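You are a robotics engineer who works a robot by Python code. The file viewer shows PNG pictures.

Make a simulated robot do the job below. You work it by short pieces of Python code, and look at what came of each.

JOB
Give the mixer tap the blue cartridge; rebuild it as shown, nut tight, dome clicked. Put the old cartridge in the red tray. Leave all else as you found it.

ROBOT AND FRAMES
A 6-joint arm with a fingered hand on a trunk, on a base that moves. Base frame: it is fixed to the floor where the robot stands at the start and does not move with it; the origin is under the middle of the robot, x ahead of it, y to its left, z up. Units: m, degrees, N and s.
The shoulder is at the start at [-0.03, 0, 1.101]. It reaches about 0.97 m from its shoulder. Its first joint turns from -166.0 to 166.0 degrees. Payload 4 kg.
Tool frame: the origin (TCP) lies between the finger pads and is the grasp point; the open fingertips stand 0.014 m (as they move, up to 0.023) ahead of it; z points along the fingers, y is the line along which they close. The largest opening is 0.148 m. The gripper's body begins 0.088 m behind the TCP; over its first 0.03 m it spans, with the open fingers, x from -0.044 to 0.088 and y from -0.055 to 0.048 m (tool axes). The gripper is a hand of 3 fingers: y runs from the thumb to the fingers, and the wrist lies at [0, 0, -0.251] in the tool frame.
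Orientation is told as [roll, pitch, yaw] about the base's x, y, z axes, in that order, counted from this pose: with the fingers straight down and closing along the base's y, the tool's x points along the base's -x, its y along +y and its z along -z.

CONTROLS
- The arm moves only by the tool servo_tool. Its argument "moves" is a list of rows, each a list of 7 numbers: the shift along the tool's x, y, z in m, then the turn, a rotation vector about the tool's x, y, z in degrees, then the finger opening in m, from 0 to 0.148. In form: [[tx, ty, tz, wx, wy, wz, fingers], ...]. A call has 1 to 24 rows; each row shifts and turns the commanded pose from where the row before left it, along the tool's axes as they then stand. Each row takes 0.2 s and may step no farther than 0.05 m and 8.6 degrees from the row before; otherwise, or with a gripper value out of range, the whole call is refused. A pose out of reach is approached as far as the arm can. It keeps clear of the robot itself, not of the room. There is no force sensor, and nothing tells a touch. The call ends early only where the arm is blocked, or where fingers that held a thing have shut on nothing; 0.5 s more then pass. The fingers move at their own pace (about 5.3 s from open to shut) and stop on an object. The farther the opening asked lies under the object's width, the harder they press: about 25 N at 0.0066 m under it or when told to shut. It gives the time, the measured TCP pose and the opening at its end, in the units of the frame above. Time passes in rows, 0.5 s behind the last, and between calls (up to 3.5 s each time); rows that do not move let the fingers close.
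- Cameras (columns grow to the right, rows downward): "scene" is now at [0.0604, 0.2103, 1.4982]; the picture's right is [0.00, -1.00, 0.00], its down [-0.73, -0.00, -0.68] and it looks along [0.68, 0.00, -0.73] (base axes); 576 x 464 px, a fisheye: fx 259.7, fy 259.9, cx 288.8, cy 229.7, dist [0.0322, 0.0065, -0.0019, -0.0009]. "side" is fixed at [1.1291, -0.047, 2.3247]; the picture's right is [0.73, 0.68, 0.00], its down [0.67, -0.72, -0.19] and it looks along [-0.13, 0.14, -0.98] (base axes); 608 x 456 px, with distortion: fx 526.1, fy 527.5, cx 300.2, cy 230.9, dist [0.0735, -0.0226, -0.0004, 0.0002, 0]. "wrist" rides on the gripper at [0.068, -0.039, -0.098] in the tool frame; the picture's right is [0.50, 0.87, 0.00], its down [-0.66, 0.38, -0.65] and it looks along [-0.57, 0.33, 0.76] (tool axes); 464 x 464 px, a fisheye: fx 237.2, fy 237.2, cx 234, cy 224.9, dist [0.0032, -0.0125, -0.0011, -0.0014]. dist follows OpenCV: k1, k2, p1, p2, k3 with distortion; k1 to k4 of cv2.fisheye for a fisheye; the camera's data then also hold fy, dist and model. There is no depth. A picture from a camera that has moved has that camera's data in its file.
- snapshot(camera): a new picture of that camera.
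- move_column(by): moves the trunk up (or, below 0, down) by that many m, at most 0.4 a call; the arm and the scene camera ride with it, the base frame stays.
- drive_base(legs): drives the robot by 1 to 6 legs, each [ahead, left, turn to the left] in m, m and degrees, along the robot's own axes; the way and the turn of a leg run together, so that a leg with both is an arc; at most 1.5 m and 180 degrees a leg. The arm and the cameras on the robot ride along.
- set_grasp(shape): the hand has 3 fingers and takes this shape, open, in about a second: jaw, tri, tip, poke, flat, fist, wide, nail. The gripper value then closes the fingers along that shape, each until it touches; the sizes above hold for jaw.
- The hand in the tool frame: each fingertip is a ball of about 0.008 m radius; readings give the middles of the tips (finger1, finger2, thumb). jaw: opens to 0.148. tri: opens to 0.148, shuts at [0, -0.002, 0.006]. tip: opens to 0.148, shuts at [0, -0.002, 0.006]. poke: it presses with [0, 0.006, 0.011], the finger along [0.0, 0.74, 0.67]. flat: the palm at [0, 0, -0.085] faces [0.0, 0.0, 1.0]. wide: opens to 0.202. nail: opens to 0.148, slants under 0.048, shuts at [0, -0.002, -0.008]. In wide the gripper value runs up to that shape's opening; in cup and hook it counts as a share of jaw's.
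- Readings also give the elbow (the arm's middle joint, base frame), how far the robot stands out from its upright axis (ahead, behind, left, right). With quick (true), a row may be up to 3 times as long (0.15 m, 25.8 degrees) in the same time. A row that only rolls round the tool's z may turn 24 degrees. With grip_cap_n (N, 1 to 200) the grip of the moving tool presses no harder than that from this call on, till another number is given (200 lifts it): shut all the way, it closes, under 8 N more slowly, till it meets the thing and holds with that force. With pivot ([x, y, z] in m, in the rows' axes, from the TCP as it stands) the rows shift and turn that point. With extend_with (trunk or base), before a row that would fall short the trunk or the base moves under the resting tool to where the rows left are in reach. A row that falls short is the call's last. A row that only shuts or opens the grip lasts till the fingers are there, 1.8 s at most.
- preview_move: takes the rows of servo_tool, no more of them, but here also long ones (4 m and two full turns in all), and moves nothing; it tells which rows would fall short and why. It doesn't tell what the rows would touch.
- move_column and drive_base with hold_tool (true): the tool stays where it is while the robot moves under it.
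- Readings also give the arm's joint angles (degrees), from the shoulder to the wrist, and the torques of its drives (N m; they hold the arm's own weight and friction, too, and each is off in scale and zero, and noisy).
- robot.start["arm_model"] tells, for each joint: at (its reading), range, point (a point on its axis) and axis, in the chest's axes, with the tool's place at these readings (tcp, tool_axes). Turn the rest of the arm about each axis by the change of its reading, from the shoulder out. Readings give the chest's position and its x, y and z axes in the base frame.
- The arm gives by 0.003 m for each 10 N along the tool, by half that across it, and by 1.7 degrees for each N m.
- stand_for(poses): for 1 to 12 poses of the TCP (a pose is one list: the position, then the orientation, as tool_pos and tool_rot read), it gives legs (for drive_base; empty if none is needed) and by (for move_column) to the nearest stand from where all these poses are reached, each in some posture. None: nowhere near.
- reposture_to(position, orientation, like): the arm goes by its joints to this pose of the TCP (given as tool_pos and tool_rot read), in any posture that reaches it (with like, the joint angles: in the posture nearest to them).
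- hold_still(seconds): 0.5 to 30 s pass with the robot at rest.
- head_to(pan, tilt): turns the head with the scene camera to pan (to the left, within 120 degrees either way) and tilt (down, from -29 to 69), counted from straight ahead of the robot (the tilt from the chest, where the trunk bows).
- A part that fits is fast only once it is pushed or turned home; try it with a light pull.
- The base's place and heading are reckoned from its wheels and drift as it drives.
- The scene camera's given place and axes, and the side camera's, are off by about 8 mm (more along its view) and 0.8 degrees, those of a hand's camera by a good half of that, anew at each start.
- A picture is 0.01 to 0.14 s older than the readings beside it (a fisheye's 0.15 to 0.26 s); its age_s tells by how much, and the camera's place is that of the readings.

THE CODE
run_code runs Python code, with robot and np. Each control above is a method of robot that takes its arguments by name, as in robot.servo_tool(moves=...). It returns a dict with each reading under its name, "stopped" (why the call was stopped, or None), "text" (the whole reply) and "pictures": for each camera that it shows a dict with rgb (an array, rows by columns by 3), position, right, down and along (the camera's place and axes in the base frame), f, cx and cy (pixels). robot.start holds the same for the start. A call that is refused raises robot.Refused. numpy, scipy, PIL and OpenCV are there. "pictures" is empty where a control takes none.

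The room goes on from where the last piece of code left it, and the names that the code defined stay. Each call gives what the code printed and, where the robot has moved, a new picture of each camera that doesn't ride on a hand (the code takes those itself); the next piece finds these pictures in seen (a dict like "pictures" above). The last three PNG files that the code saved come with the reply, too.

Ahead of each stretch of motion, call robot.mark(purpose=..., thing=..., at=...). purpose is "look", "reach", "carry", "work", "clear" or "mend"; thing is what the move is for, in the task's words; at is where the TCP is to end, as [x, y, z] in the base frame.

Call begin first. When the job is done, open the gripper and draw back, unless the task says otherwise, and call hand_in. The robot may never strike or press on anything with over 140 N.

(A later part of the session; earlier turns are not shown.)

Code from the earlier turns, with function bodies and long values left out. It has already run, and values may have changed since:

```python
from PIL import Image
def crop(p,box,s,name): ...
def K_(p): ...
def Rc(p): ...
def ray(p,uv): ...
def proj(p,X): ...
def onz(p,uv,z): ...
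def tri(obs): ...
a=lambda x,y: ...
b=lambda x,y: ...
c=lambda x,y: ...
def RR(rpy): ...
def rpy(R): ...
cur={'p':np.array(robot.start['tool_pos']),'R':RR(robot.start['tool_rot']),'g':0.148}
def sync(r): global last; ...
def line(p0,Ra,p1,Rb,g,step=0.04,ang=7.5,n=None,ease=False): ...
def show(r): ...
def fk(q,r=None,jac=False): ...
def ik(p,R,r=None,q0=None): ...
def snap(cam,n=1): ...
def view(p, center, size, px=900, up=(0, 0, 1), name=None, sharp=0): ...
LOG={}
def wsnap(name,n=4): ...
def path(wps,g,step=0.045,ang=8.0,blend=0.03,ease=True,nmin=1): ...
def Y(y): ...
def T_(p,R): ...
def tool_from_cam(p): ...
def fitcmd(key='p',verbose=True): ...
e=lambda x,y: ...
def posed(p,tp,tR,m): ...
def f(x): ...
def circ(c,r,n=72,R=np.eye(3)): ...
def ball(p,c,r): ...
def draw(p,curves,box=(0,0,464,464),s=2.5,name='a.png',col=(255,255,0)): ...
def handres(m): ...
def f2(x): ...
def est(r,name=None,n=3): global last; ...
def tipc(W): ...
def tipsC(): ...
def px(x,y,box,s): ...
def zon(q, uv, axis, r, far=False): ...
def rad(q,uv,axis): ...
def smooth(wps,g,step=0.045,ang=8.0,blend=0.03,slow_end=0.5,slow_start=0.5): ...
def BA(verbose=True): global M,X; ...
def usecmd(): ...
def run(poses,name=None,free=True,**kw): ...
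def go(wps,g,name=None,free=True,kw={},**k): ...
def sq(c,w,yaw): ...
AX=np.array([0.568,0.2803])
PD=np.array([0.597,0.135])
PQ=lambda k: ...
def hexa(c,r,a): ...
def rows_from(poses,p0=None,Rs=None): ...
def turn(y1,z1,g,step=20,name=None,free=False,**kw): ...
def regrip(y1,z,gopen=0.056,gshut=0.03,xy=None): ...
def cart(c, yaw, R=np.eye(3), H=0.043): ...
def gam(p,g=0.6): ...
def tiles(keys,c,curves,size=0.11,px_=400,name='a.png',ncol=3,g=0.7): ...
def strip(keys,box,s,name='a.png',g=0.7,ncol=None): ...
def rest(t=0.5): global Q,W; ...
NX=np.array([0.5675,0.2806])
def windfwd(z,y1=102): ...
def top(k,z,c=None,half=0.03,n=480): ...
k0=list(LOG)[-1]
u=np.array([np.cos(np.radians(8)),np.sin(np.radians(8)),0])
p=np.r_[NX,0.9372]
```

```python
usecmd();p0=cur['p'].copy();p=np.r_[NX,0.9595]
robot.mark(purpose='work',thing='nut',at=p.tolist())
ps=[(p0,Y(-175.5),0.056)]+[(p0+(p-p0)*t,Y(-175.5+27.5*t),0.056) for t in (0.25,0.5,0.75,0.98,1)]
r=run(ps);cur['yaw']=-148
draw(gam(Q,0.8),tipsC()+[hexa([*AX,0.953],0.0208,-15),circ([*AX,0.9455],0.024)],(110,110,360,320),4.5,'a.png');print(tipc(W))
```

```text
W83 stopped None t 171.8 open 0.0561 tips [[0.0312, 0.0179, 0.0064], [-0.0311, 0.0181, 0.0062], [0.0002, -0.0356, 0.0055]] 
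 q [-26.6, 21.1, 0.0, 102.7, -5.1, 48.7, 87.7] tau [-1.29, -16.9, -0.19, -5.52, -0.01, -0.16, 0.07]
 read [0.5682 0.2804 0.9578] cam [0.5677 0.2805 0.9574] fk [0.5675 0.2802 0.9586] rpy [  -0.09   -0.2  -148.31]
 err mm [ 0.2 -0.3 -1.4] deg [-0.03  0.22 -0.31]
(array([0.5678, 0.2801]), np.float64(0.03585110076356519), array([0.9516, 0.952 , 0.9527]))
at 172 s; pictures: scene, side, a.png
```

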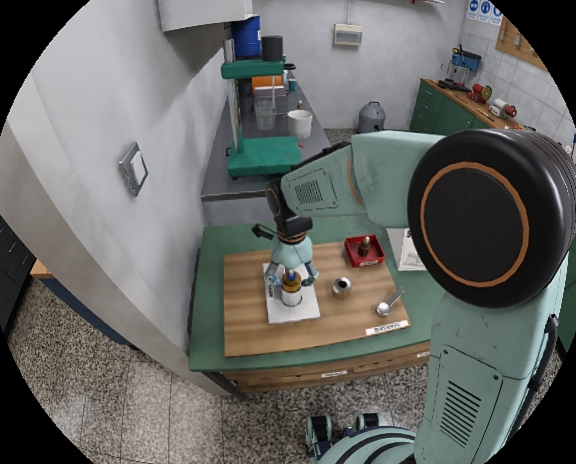

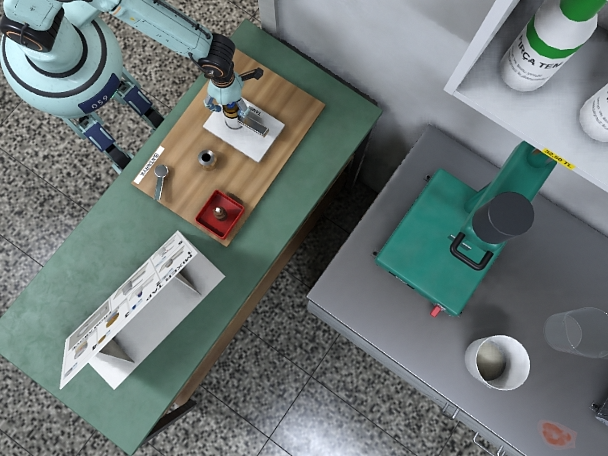

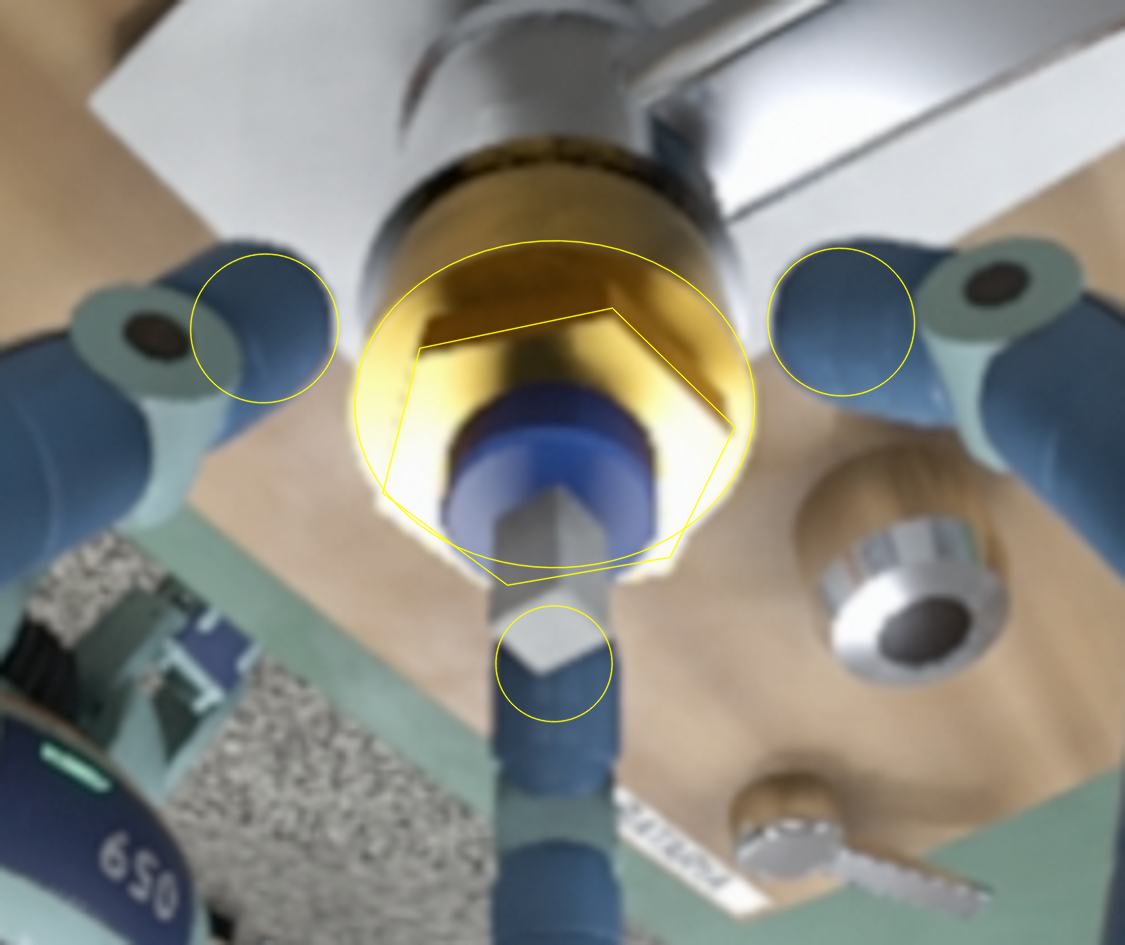

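```python
p=np.r_[NX,0.9598]
r=run([(p,Y(-148),0.05),(p,Y(-148),0.024)],free=False);k0=list(LOG)[-1];print(tipc(W))
if 0.031<r['opening']<0.046:
    r=run([(p,Y(y),0.024) for y in (-151,-154,-157,-159.7,-160)],free=False);cur['yaw']=-160
Image.fromarray(np.hstack([top(k,0.953) for k in ('W83',k0,list(LOG)[-1])])).save('a.png')
strip([k0,list(LOG)[-1]],(130,130,340,300),3.6,'b.png',g=0.9)
```

```text
W84 stopped None t 173.4 open 0.0413 tips [[0.0226, 0.0109, 0.005], [-0.0227, 0.0121, 0.005], [-0.0004, -0.0237, 0.0044]] 
 q [-26.7, 21.0, 0.0, 102.8, -5.7, 48.6, 87.9] tau [-1.52, -17.26, -0.24, -5.87, 0.15, -0.27, 0.2]
 read [0.5679 0.2796 0.9587] cam [0.5689 0.279  0.9581] fk [0.5681 0.2793 0.9591] rpy [   0.36   -0.18 -148.06]
 err mm [ 0.7 -1.3 -1.1] deg [-0.4  -0.04 -0.06]
(array([0.5686, 0.2781]), np.float64(0.024894276996842244), array([0.9537, 0.9539, 0.9542]))
W85 stopped None t 174.6 open 0.0407 tips [[0.0252, 0.0079, 0.0047], [-0.0172, 0.0155, 0.0047], [-0.0001, -0.025, 0.0037]] 
 q [-26.8, 20.7, 0.0, 103.3, -5.8, 48.3, 99.3] tau [-0.69, -17.18, -0.18, -8.69, 0.57, -1.65, 0.43]
 read [0.5672 0.279  0.9593] cam [0.5656 0.2797 0.9593] fk [0.5661 0.279  0.9592] rpy [   0.39    0.06 -159.29]
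 err mm [-1.2 -1.4 -0.5] deg [-0.35 -0.19  0.71]
at 175 s; pictures: scene, side, a.png, b.png
```

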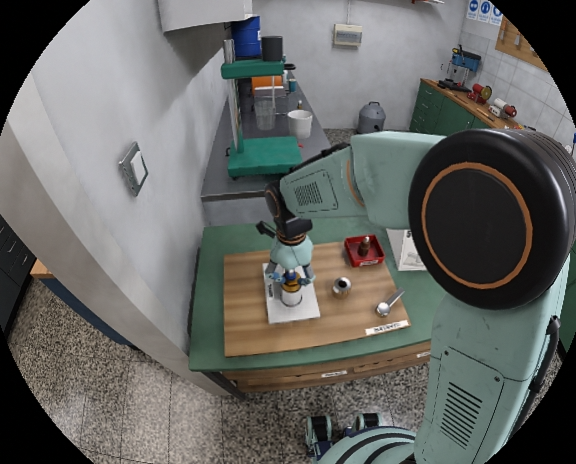

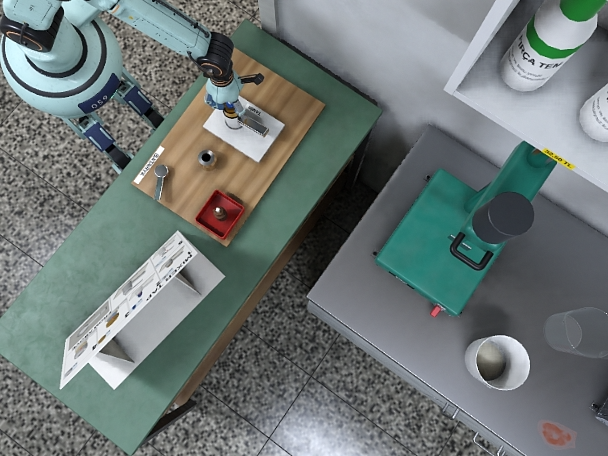

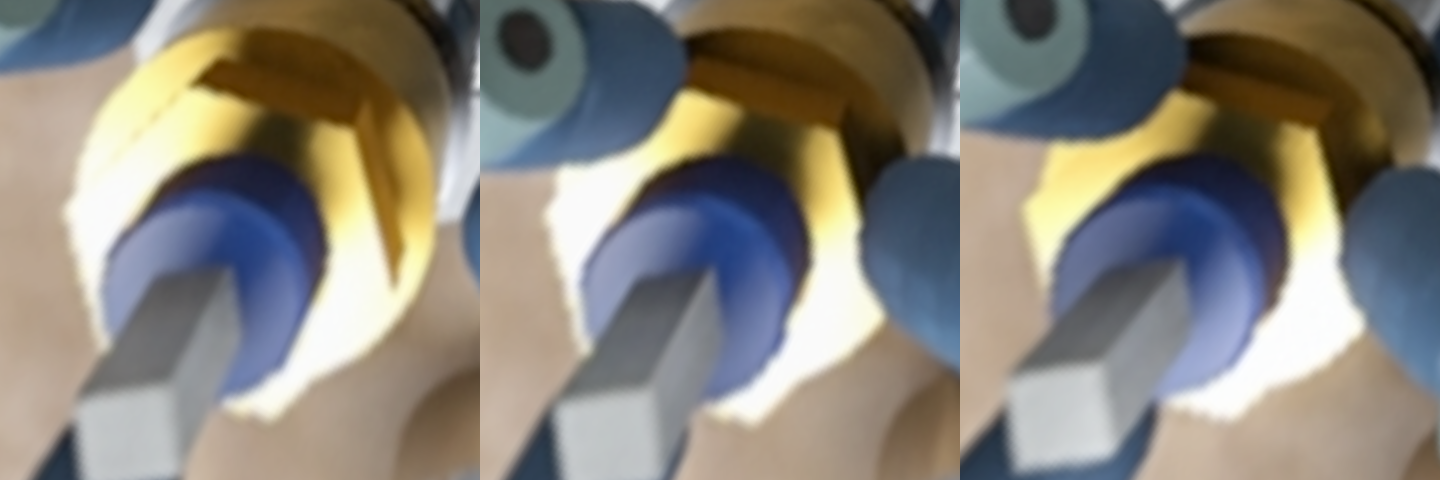

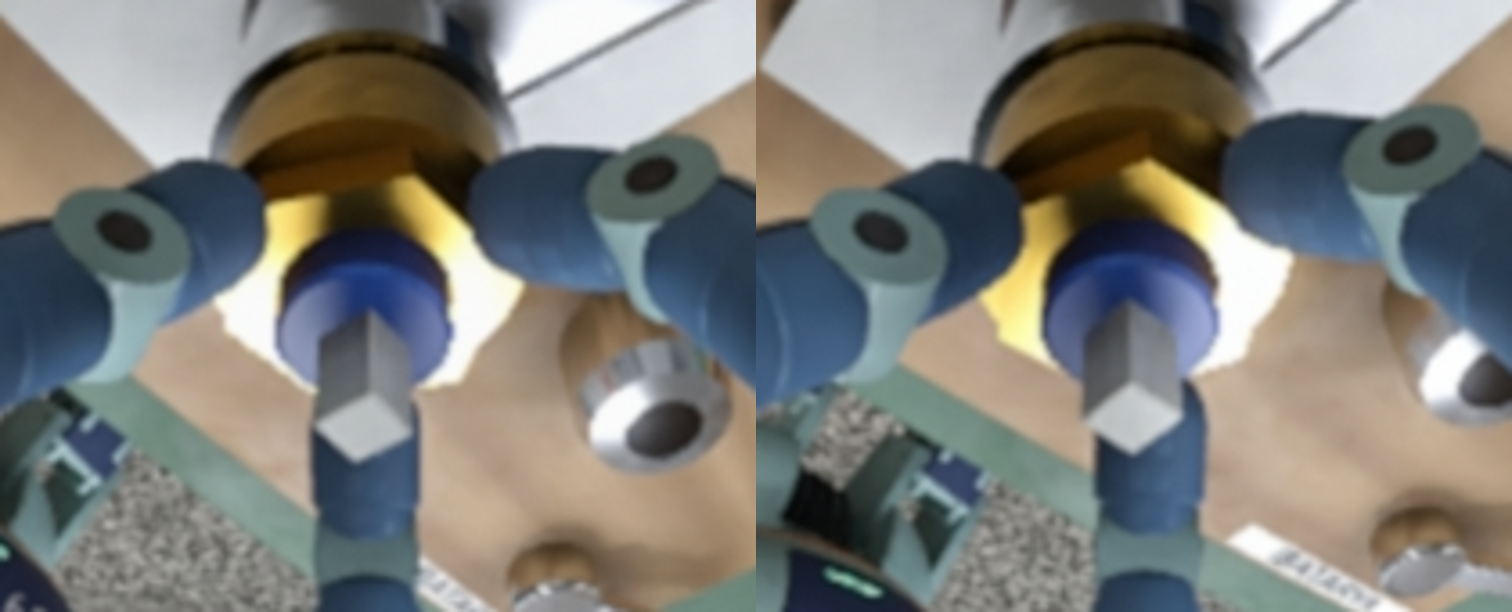

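```python
r=run([(p,Y(y),0.024) for y in (-163,-166,-169,-171.7,-172)],free=False);cur['yaw']=-172
Image.fromarray(np.hstack([top(k,0.953) for k in ('W83','W85',list(LOG)[-1])])).save('a.png')
strip(['W85',list(LOG)[-1]],(130,130,340,300),3.6,'b.png',g=0.9)
```

```text
W86 stopped None t 176.1 open 0.0406 tips [[0.0283, 0.0054, 0.0045], [-0.0132, 0.0184, 0.0032], [-0.0001, -0.025, 0.0037]] 
 q [-26.7, 20.7, 0.0, 103.2, -5.3, 48.3, 110.9] tau [0.98, -15.64, 0.02, -6.59, -0.19, -0.84, 0.5]
 read [0.5673 0.2806 0.9591] cam [0.566  0.2793 0.959 ] fk [0.5664 0.28   0.9597] rpy [   0.02    0.06 -171.25]
 err mm [-1.  -0.6 -0.4] deg [-0.01 -0.06  0.75]
at 176 s; pictures: scene, side, a.png, b.png
```

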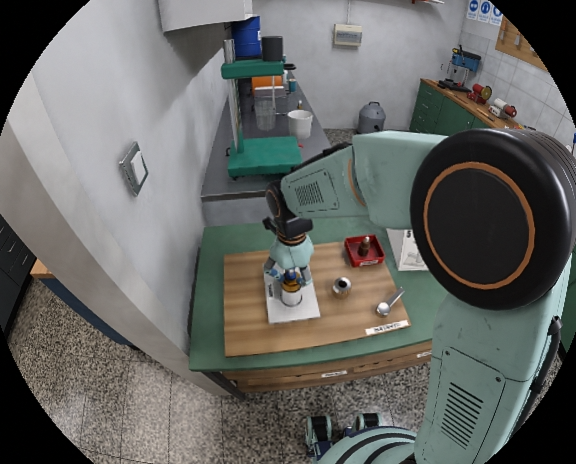

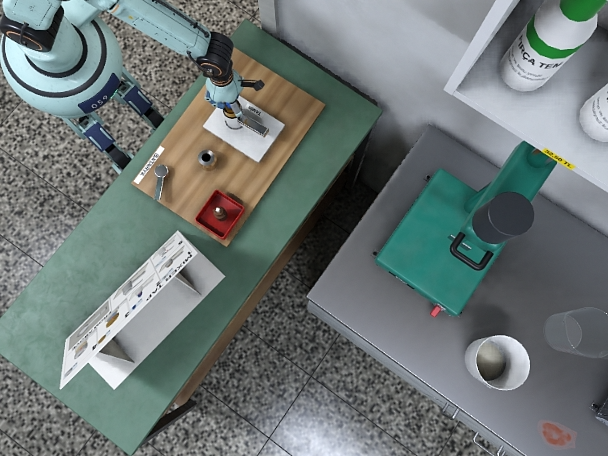

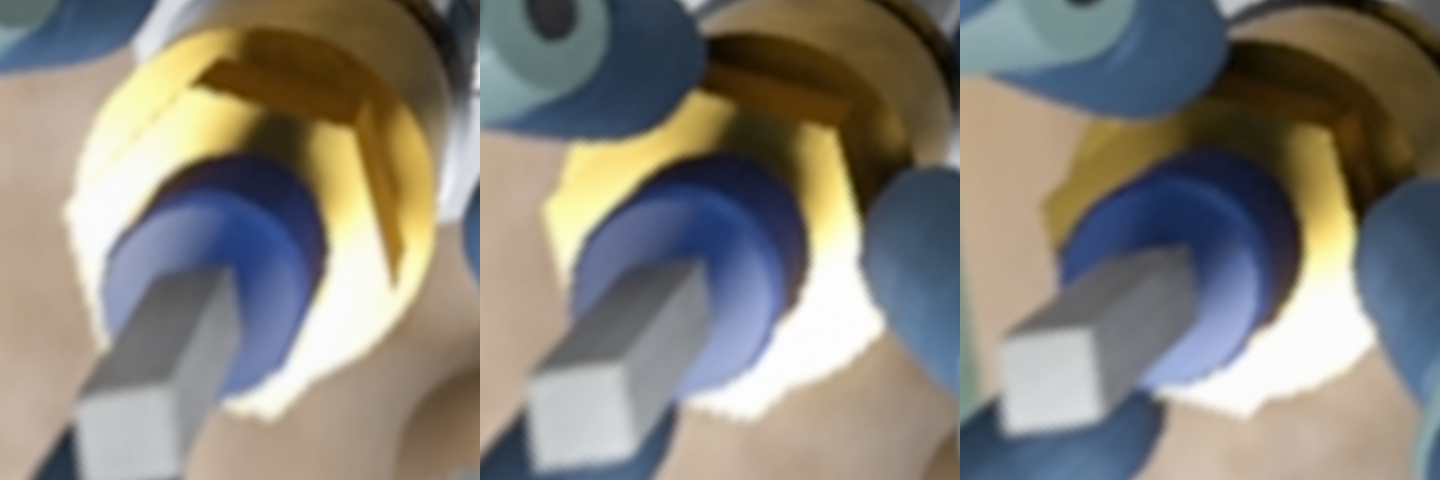

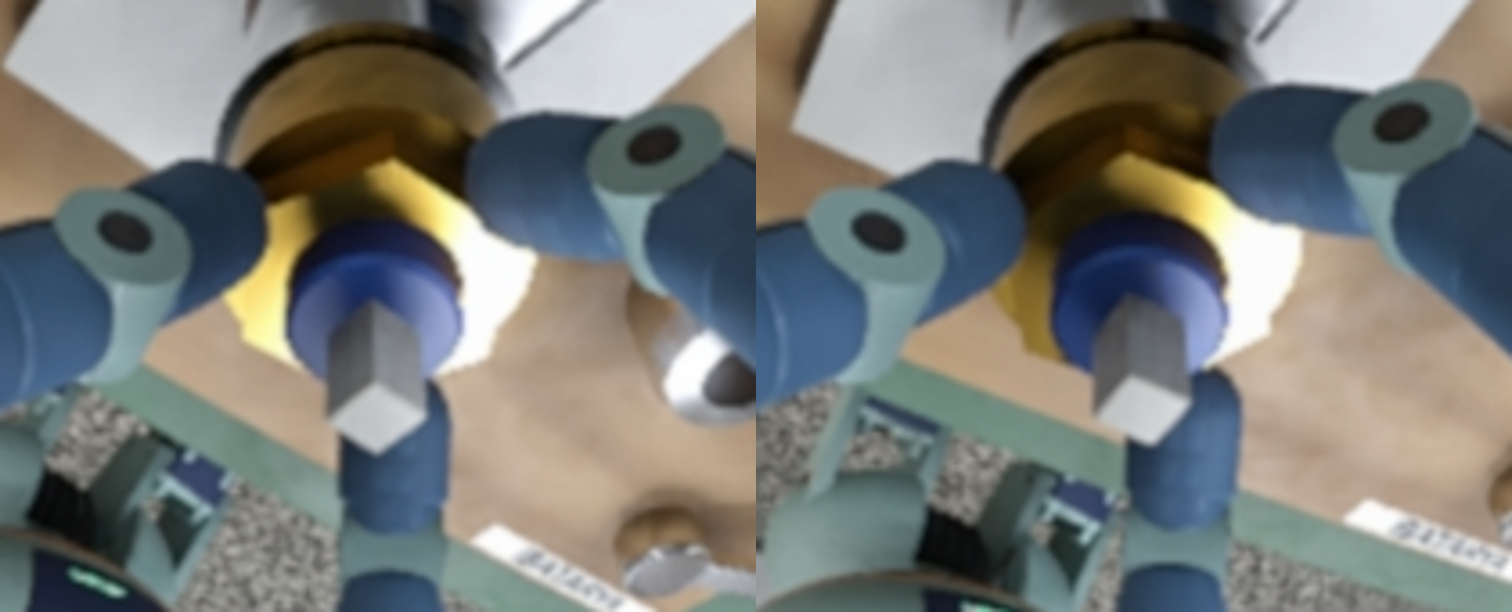

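```python
robot.mark(purpose='clear',thing='nut',at=[*NX,1.02])
r=run([(p,Y(-172),0.056)])
robot.mark(purpose='reach',thing='dome',at=[*PD,0.857])
PD2=np.array([0.597,0.1358])
r=go([([*NX,1.025],-172),([0.592,0.16,1.01],-183),([*PD2,0.93],-186),([*PD2,0.8572],-186)],0.072,blend=[0.02,0.04,0.03],slow_start=[0.3],slow_end=[0.5,0.2,0.03])
strip(['W12','W15','W16',list(LOG)[-1]],(150,130,320,300),3.5,'a.png',g=0.9,ncol=2)
```

```text
W87 stopped None t 177.3 open 0.0564 tips [[0.032, 0.0173, 0.0063], [-0.0306, 0.0187, 0.0059], [0.0002, -0.0366, 0.0054]] 
 q [-26.7, 20.9, 0.0, 103.0, -5.4, 48.3, 111.9] tau [-1.2, -16.61, -0.32, -5.81, -0.04, -0.07, 0.02]
 read [0.5686 0.279  0.9587] cam [0.5666 0.2794 0.9577] fk [0.5675 0.2802 0.9589] rpy [   0.15    0.09 -172.24]
 err mm [ 0.1 -0.9 -1.2] deg [-0.13 -0.1  -0.24]
W88 stopped None t 179.7 open 0.0716 tips [[0.0377, 0.0219, 0.0068], [-0.0378, 0.0215, 0.0061], [0.0001, -0.0443, 0.006]] 
 q [-8.4, 29.2, 0.0, 108.4, -2.8, 33.8, 106.3] tau [-0.22, -18.37, -0.14, -4.47, 0.02, -0.08, 0.01]
 read [0.5973 0.1345 0.8575] cam [0.5961 0.1338 0.856 ] fk [0.5965 0.1344 0.8568] rpy [  0.35   0.04 174.03]
 err mm [-0.4 -1.5 -0.4] deg [-0.36 -0.    0.03]
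at 180 s; pictures: scene, side, a.png
```

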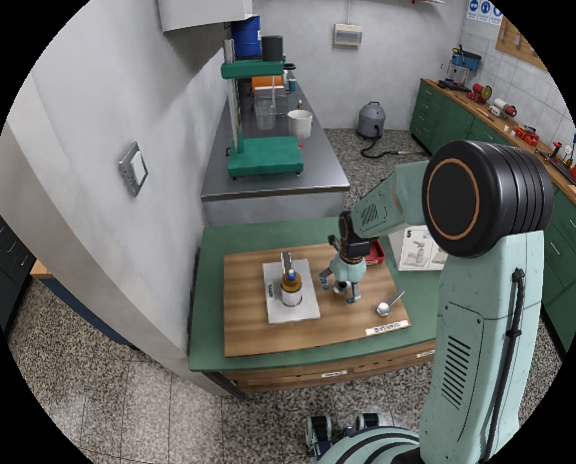

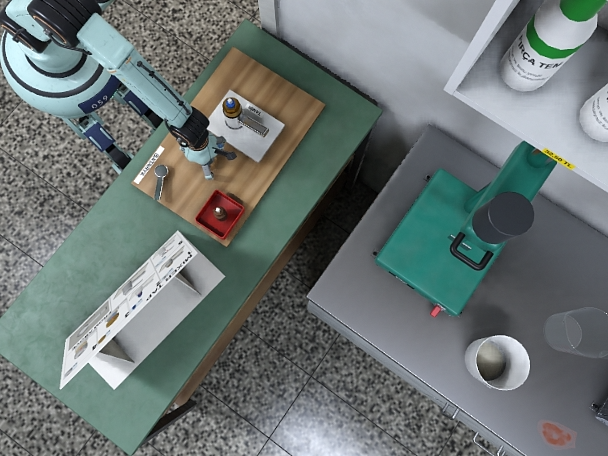

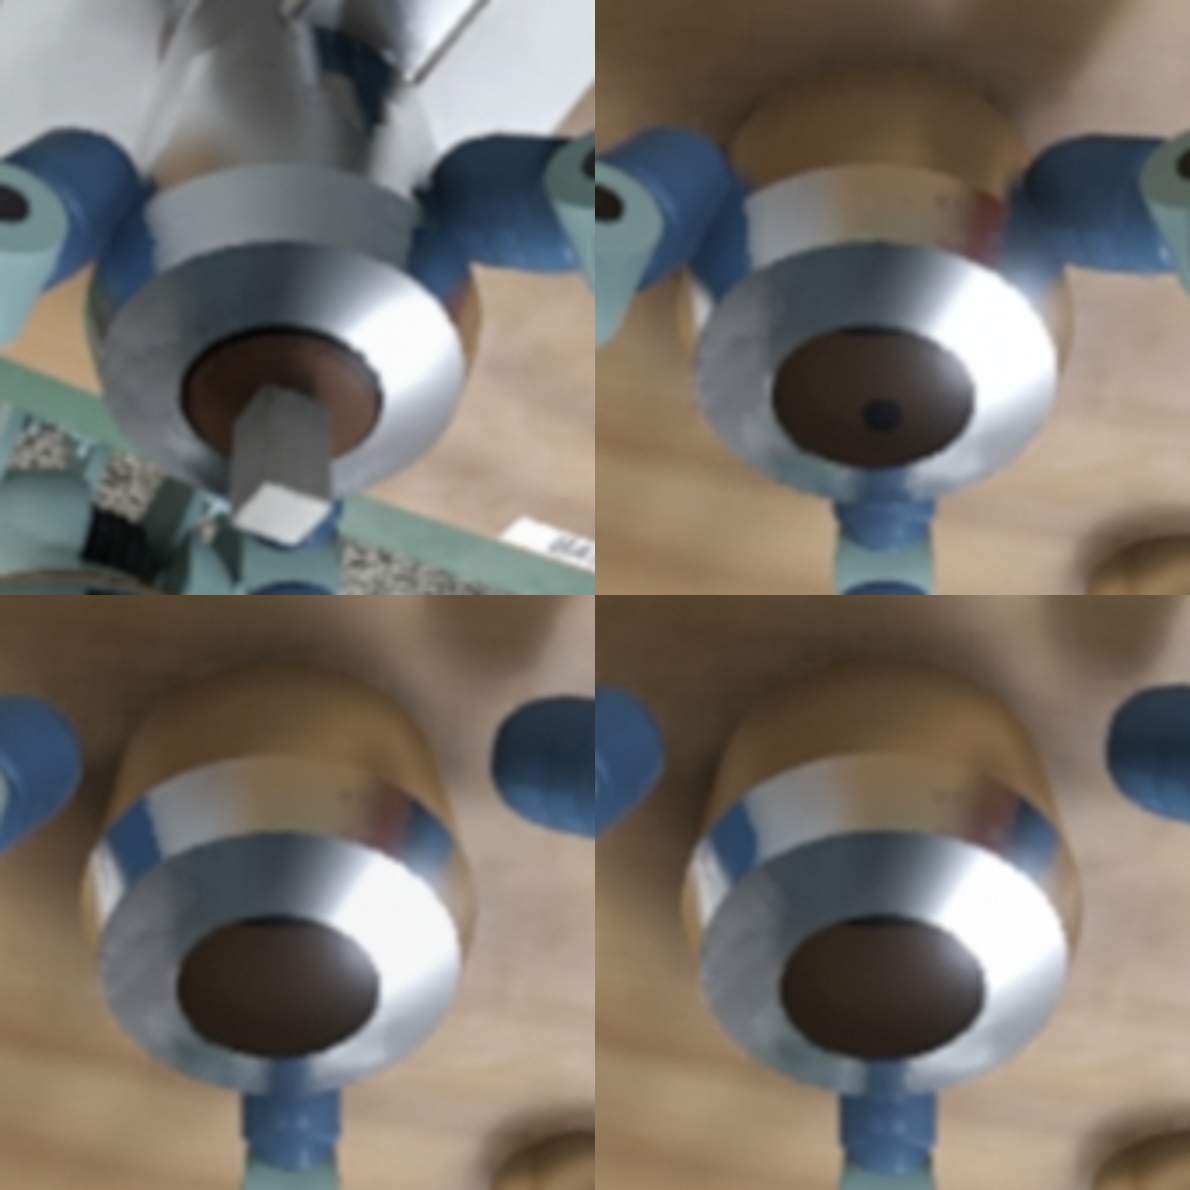

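```python
r=run([(np.r_[PD2,0.8572],Y(-186),0.04)],free=False);k0=list(LOG)[-1];print(tipc(W))
assert r['opening']>0.048
DX=np.array([0.5675,0.2810])
robot.mark(purpose='carry',thing='dome',at=[*DX,0.945])
r=go([([*PD2,0.94],-186),([0.585,0.2,1.04],-178),([*DX,1.035],-171),([*DX,0.977],-171)],0.04,blend=[0.03,0.04,0.015],slow_start=[0.3],slow_end=[0.5,0.25,0.03])
strip(['W13',k0,list(LOG)[-1]],(150,110,320,300),3.2,'a.png',g=0.9)
draw(gam(Q,0.8),[circ([*AX,0.9213],0.027),circ([*AX,0.9455],0.024),circ([*AX,W['mp'][2]-0.0246],0.027)],(160,110,310,280),6,'b.png')
```

```text
W89 stopped None t 180.9 open 0.0497 tips [[0.0267, 0.0165, 0.005], [-0.0281, 0.018, 0.0051], [0.0002, -0.0295, 0.0047]] 
 q [-8.4, 29.2, 0.0, 108.5, -2.8, 33.8, 106.3] tau [-0.66, -17.78, -0.19, -4.79, 0.0, -0.06, 0.02]
 read [0.5972 0.1345 0.8575] cam [0.596  0.1338 0.856 ] fk [0.5956 0.1343 0.8564] rpy [  0.36   0.01 174.04]
 err mm [-0.9 -1.6 -0.6] deg [-0.36  0.03  0.04]
(array([0.5948, 0.1324]), np.float64(0.03142195521716482), array([0.8517, 0.8516, 0.8517]))
W90 stopped None t 183.5 open 0.0495 tips [[0.0267, 0.0165, 0.005], [-0.0292, 0.0169, 0.005], [0.0004, -0.0315, 0.0054]] 
 q [-26.7, 19.7, 0.0, 101.8, -5.3, 50.7, 110.7] tau [-0.79, -17.12, -0.18, -5.88, 0.01, -0.16, 0.03]
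 read [0.5707 0.2793 0.9739] cam [0.5703 0.2804 0.9739] fk [0.5696 0.2797 0.9753] rpy [   0.14    0.09 -171.29]
 err mm [ 2.6 -1.2 -2.4] deg [-0.13 -0.11 -0.29]
at 183 s; pictures: scene, side, a.png, b.png
```

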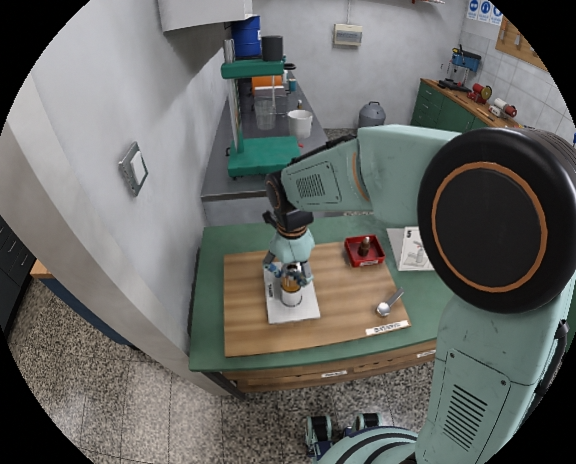

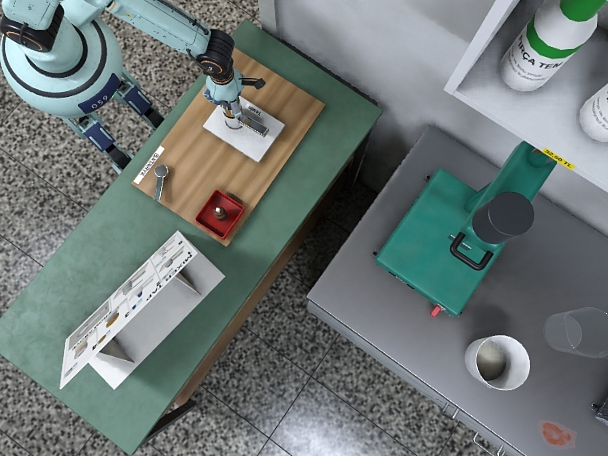

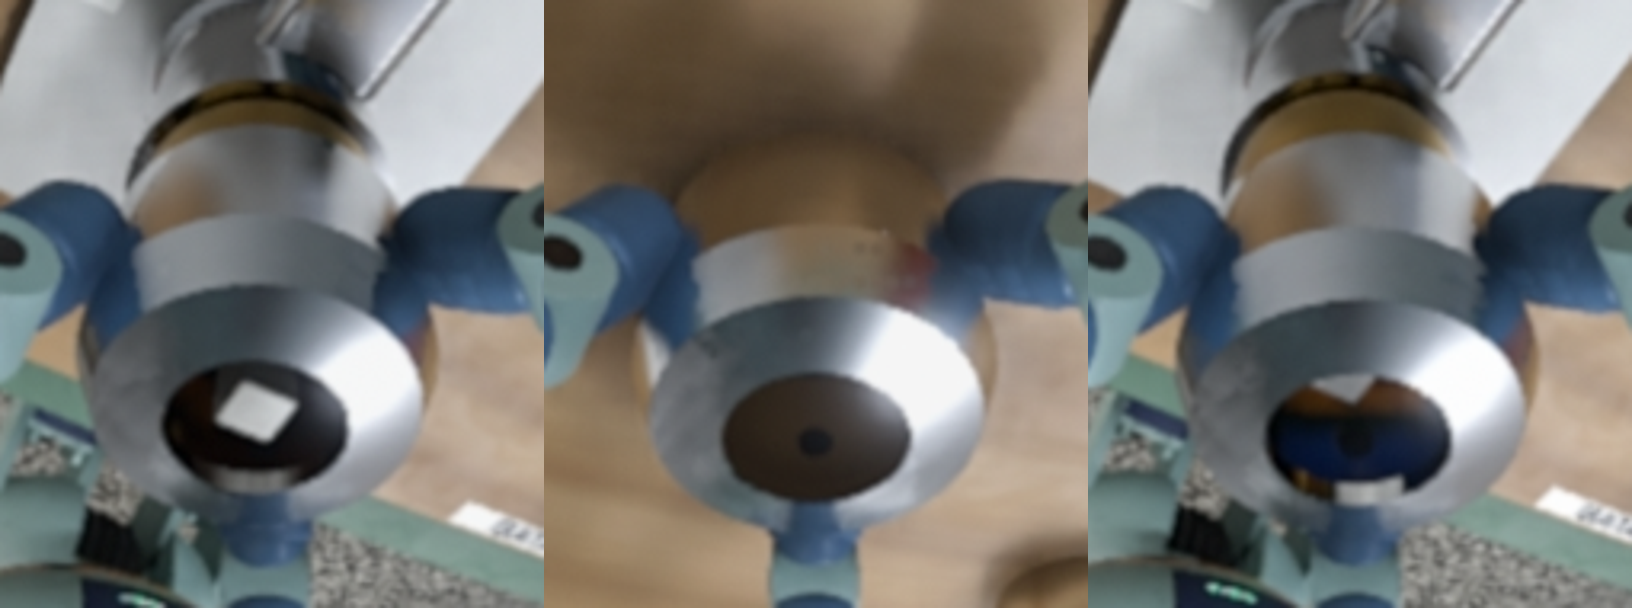

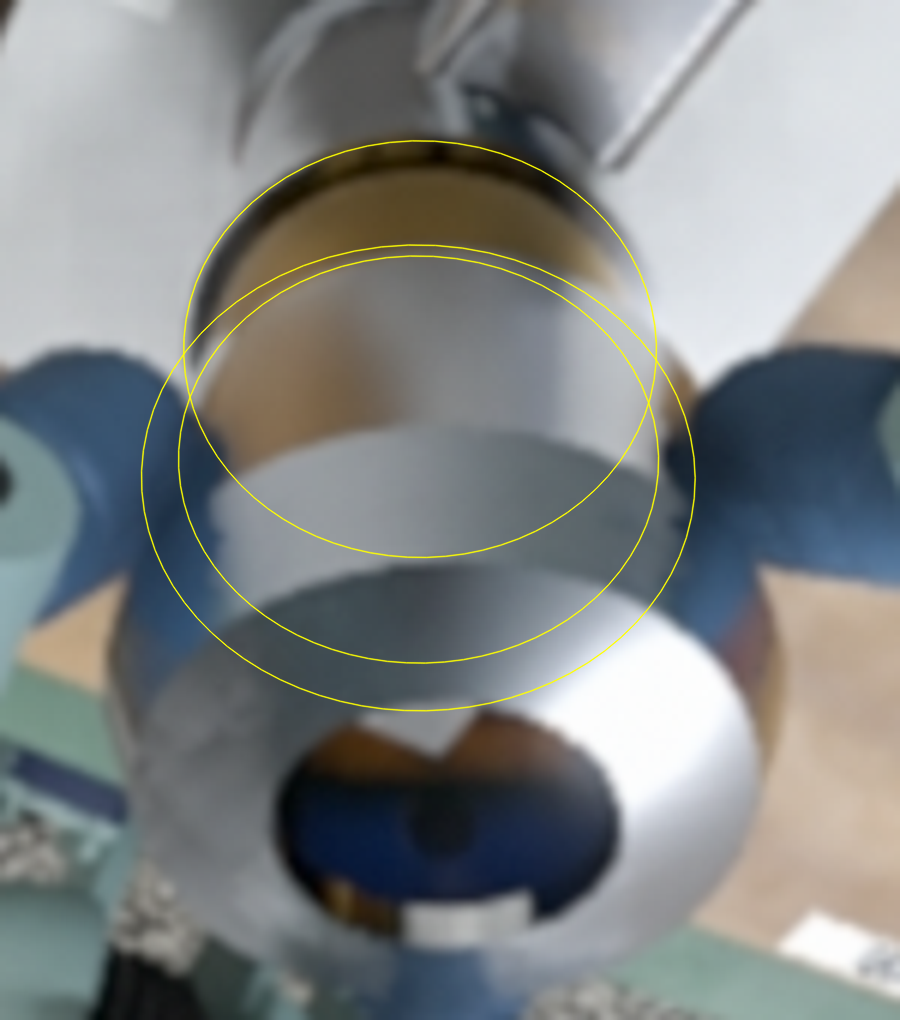

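```python
DX=np.array([0.5672,0.2831])
r=run([(np.r_[DX,z],Y(-171),0.04) for z in (0.9765,0.974,0.971,0.968,0.964,0.960,0.9575,0.957)],free=False)
strip(['W13','W12',list(LOG)[-1]],(150,110,320,300),3.2,'a.png',g=0.9)
draw(gam(Q,0.8),[circ([*AX,0.9213],0.027),circ([*AX,W['mp'][2]-0.0236],0.027)],(160,110,310,280),6,'b.png')
```

```text
W91 stopped None t 185.3 open 0.0493 tips [[0.0267, 0.0165, 0.005], [-0.0292, 0.0169, 0.005], [0.0004, -0.0315, 0.0054]] 
 q [-27.0, 21.1, 0.0, 103.1, -5.7, 47.9, 111.5] tau [-3.33, -15.64, -0.13, -4.91, 0.65, 0.24, 0.07]
 read [0.5683 0.2821 0.9568] cam [0.5677 0.282  0.9548] fk [0.5672 0.2823 0.9569] rpy [   0.23    0.25 -171.31]
 err mm [ 0.4 -0.9 -0.7] deg [-0.19 -0.28 -0.31]
at 185 s; pictures: scene, side, a.png, b.png
```

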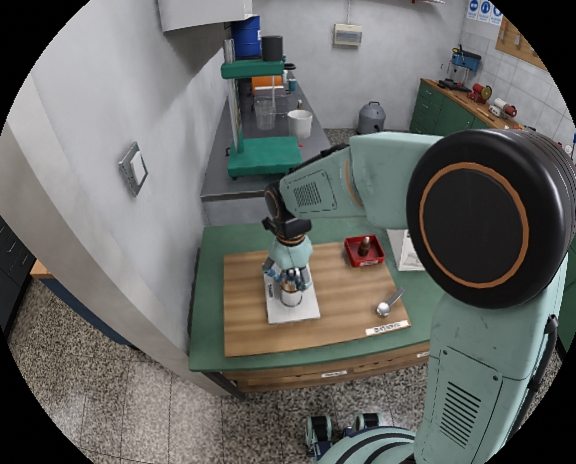

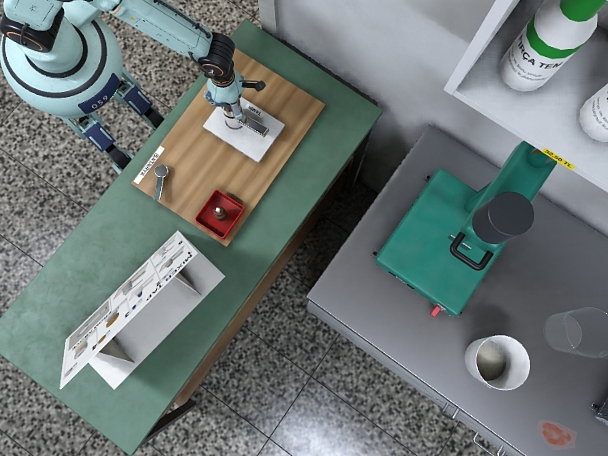

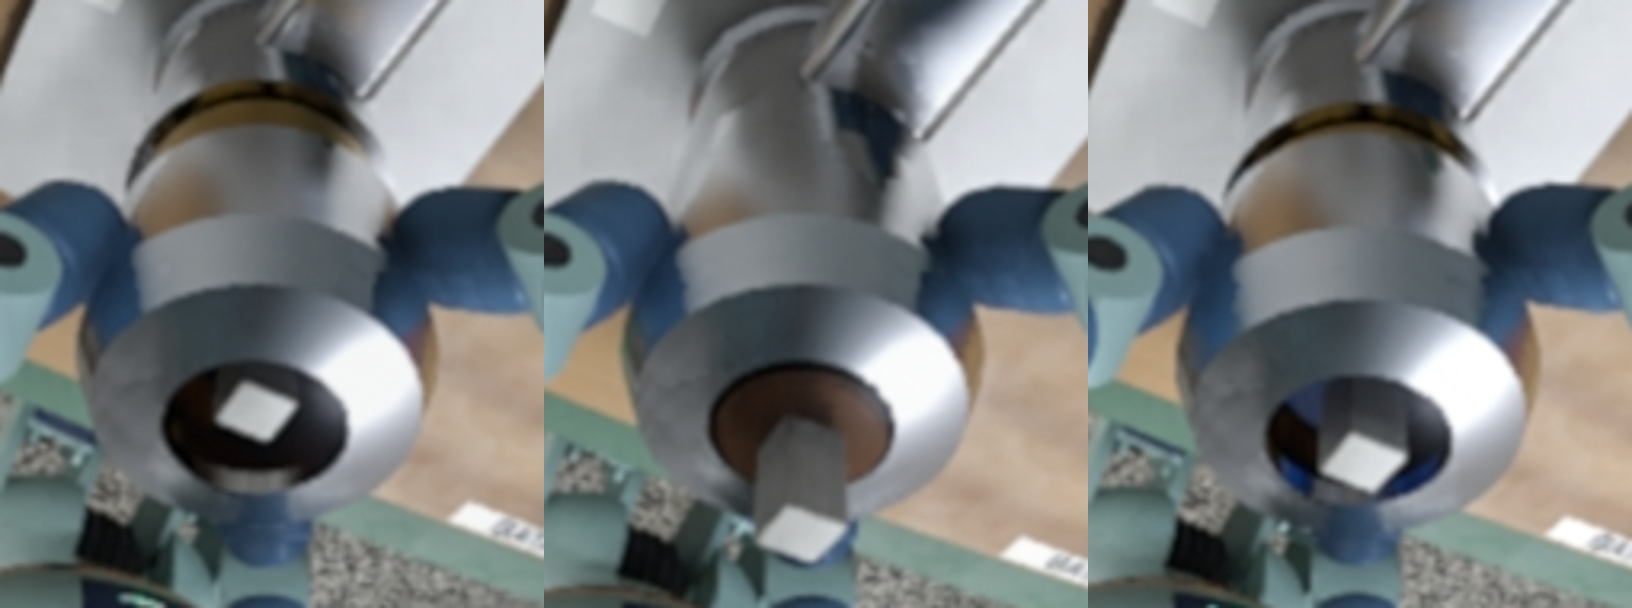

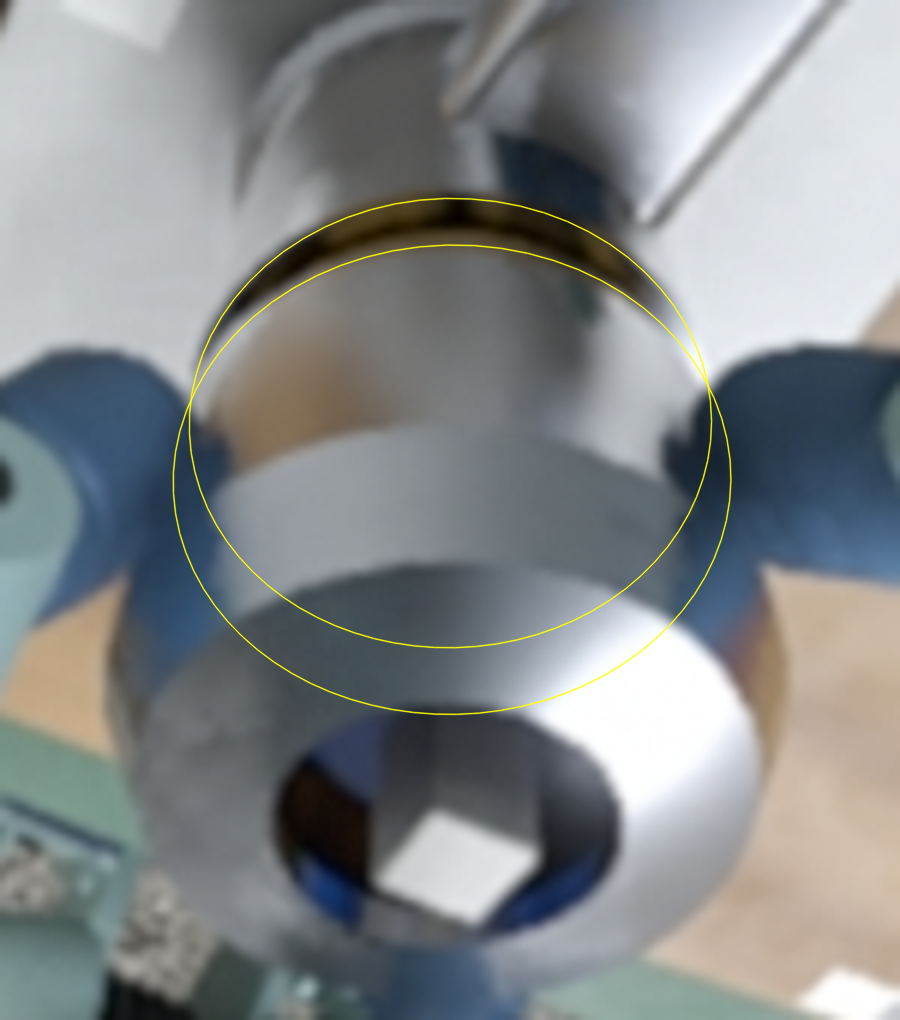

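```python
DX=np.array([0.5676,0.2823])
robot.mark(purpose='work',thing='dome',at=[*DX,0.943])
r=run([(np.r_[DX,z],Y(-171),0.04) for z in (0.954,0.950,0.947,0.944,0.941,0.938,0.9362,0.936)],free=False)
strip(['W12','W91',list(LOG)[-1]],(150,110,320,300),3.2,'a.png',g=0.9)
S=snap('scene',4);view(S,[*AX,0.93],0.2,700,name='b.png',sharp=0.5)
```

```text
W92 stopped None t 187.0 open 0.0504 tips [[0.0267, 0.0165, 0.005], [-0.0292, 0.0169, 0.005], [0.0004, -0.0315, 0.0054]] 
 q [-26.7, 22.6, 0.0, 103.4, -5.7, 46.1, 111.3] tau [-0.46, -10.27, -0.28, -1.72, 0.08, -0.4, 0.02]
 read [0.5689 0.282  0.942 ] cam [0.5685 0.2819 0.9407] fk [0.569  0.2818 0.9423] rpy [   0.13    0.31 -171.28]
 err mm [ 1.2 -0.4  5.8] deg [-0.08 -0.32 -0.28]
at 187 s; pictures: scene, side, a.png, b.png
```

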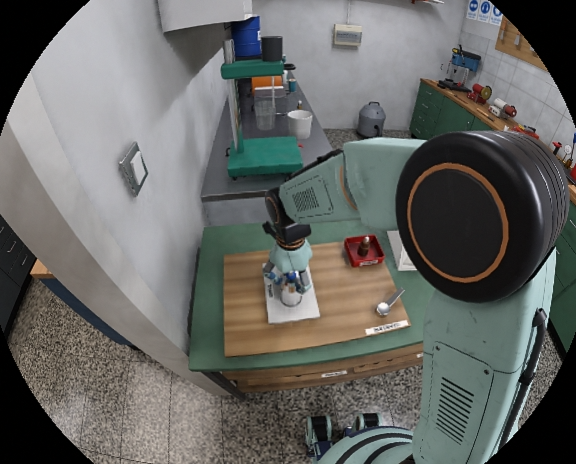

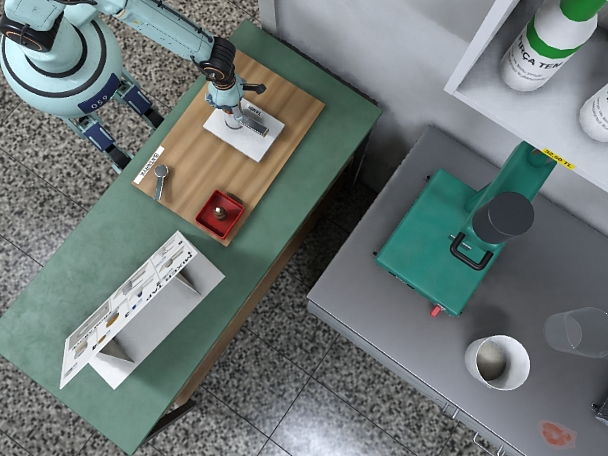

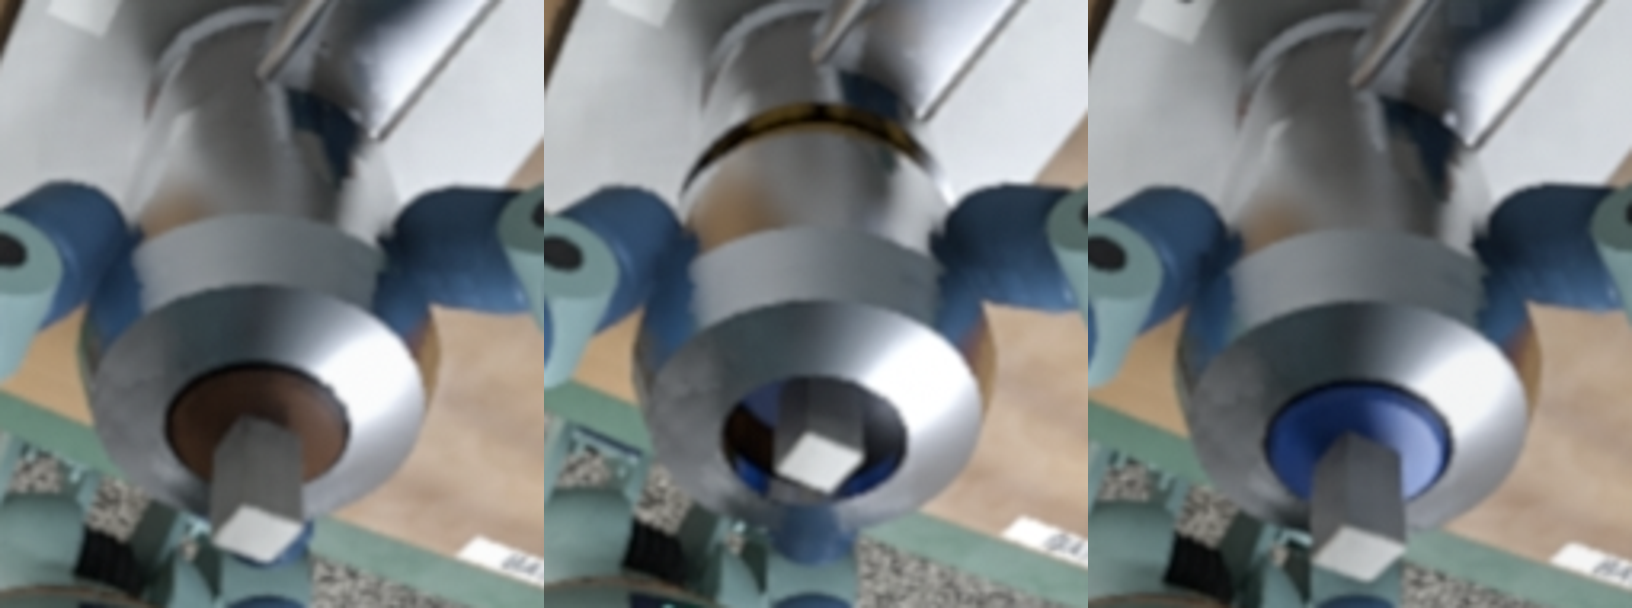

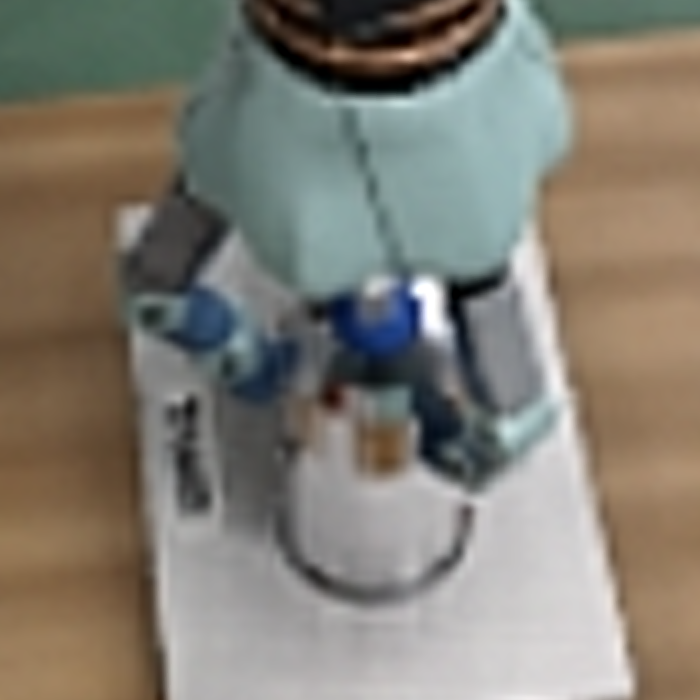

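```python
r=run([(np.r_[DX,z],Y(-171),0.04) for z in (0.940,0.9435,0.9455,0.9457)],free=False)
strip(['W12','W92',list(LOG)[-1]],(150,110,320,300),3.2,'a.png',g=0.9)
```

```text
W93 stopped None t 187.9 open 0.0504 tips [[0.0267, 0.0165, 0.005], [-0.0278, 0.017, 0.0053], [0.0004, -0.0315, 0.0054]] 
 q [-26.7, 22.4, 0.0, 103.5, -5.7, 46.3, 111.4] tau [-2.11, -17.18, -0.1, -5.13, 0.31, 0.35, 0.03]
 read [0.568  0.2825 0.9438] cam [0.569  0.2816 0.9419] fk [0.568  0.2812 0.9435] rpy [   0.13    0.13 -171.33]
 err mm [ 0.7 -0.7 -2.5] deg [-0.11 -0.15 -0.33]
at 188 s; pictures: scene, side, a.png
```

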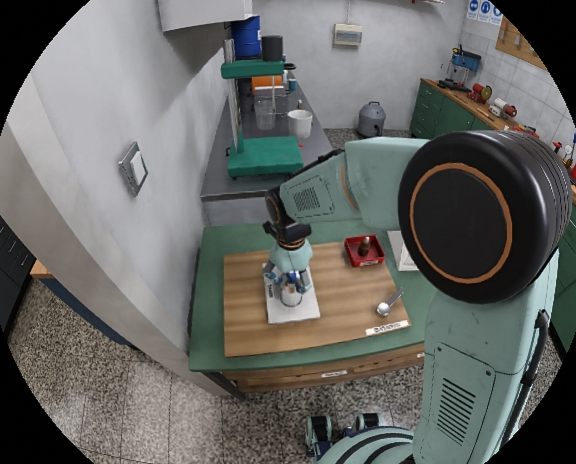

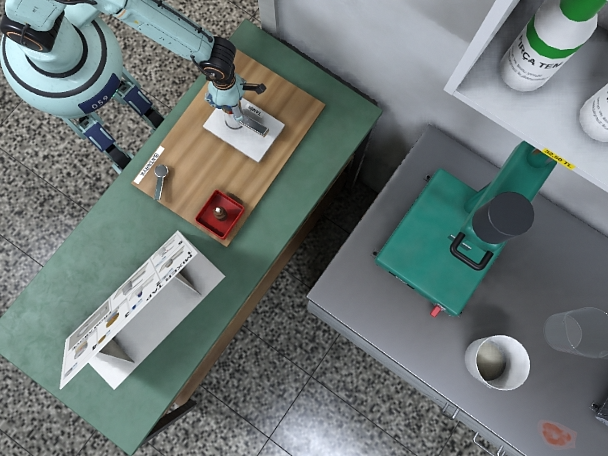

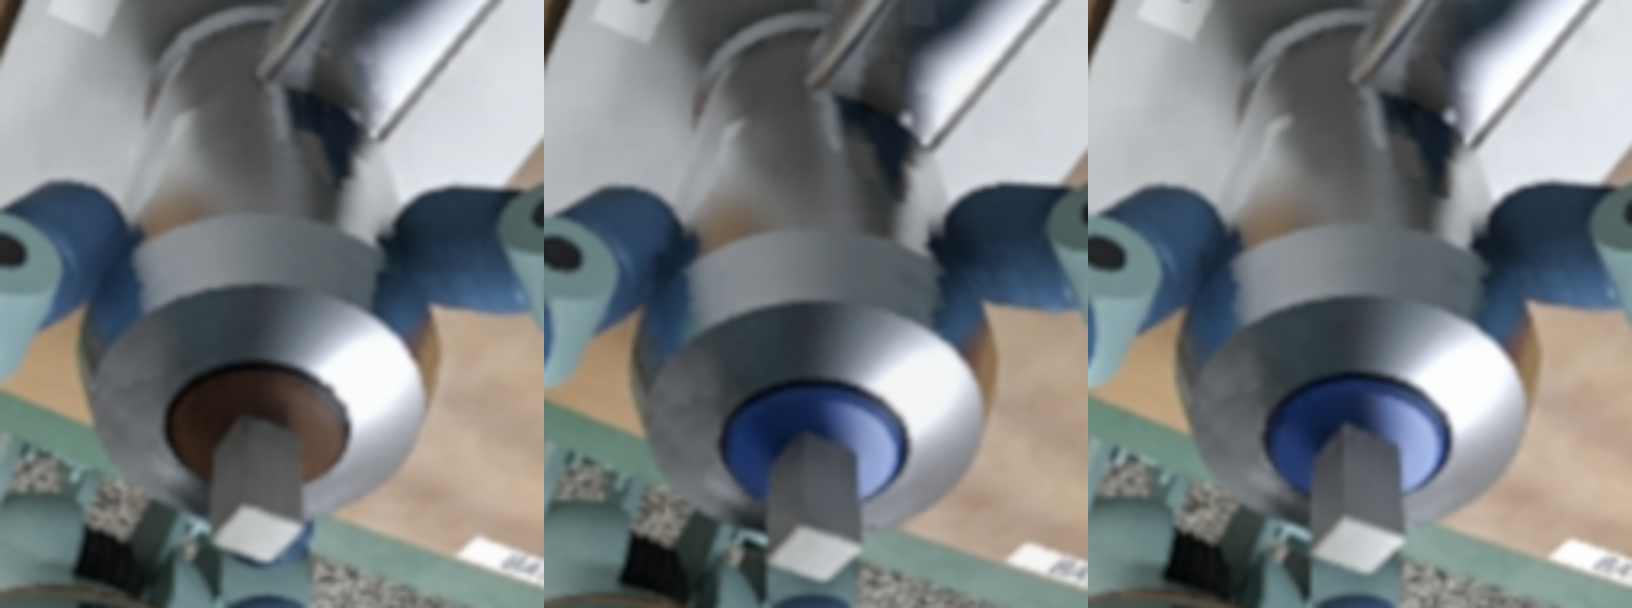

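```python
r=run([(np.r_[DX,z],Y(-171),0.04) for z in (0.9470,0.9472)],free=False)
strip(['W92','W93',list(LOG)[-1]],(150,110,320,300),3.2,'a.png',g=0.9)
```

```text
W94 stopped None t 188.4 open 0.0501 tips [[0.0267, 0.0165, 0.005], [-0.0278, 0.017, 0.0053], [0.0004, -0.0315, 0.0054]] 
 q [-26.7, 22.3, 0.0, 103.5, -5.7, 46.5, 111.3] tau [-1.28, -20.25, -0.27, -7.33, 0.22, 0.07, 0.01]
 read [0.5681 0.2824 0.9442] cam [0.5691 0.2815 0.9424] fk [0.5675 0.2809 0.9444] rpy [   0.19    0.08 -171.3 ]
 err mm [ 0.5 -0.9 -3.4] deg [-0.18 -0.1  -0.3 ]
at 188 s; pictures: scene, side, a.png
```

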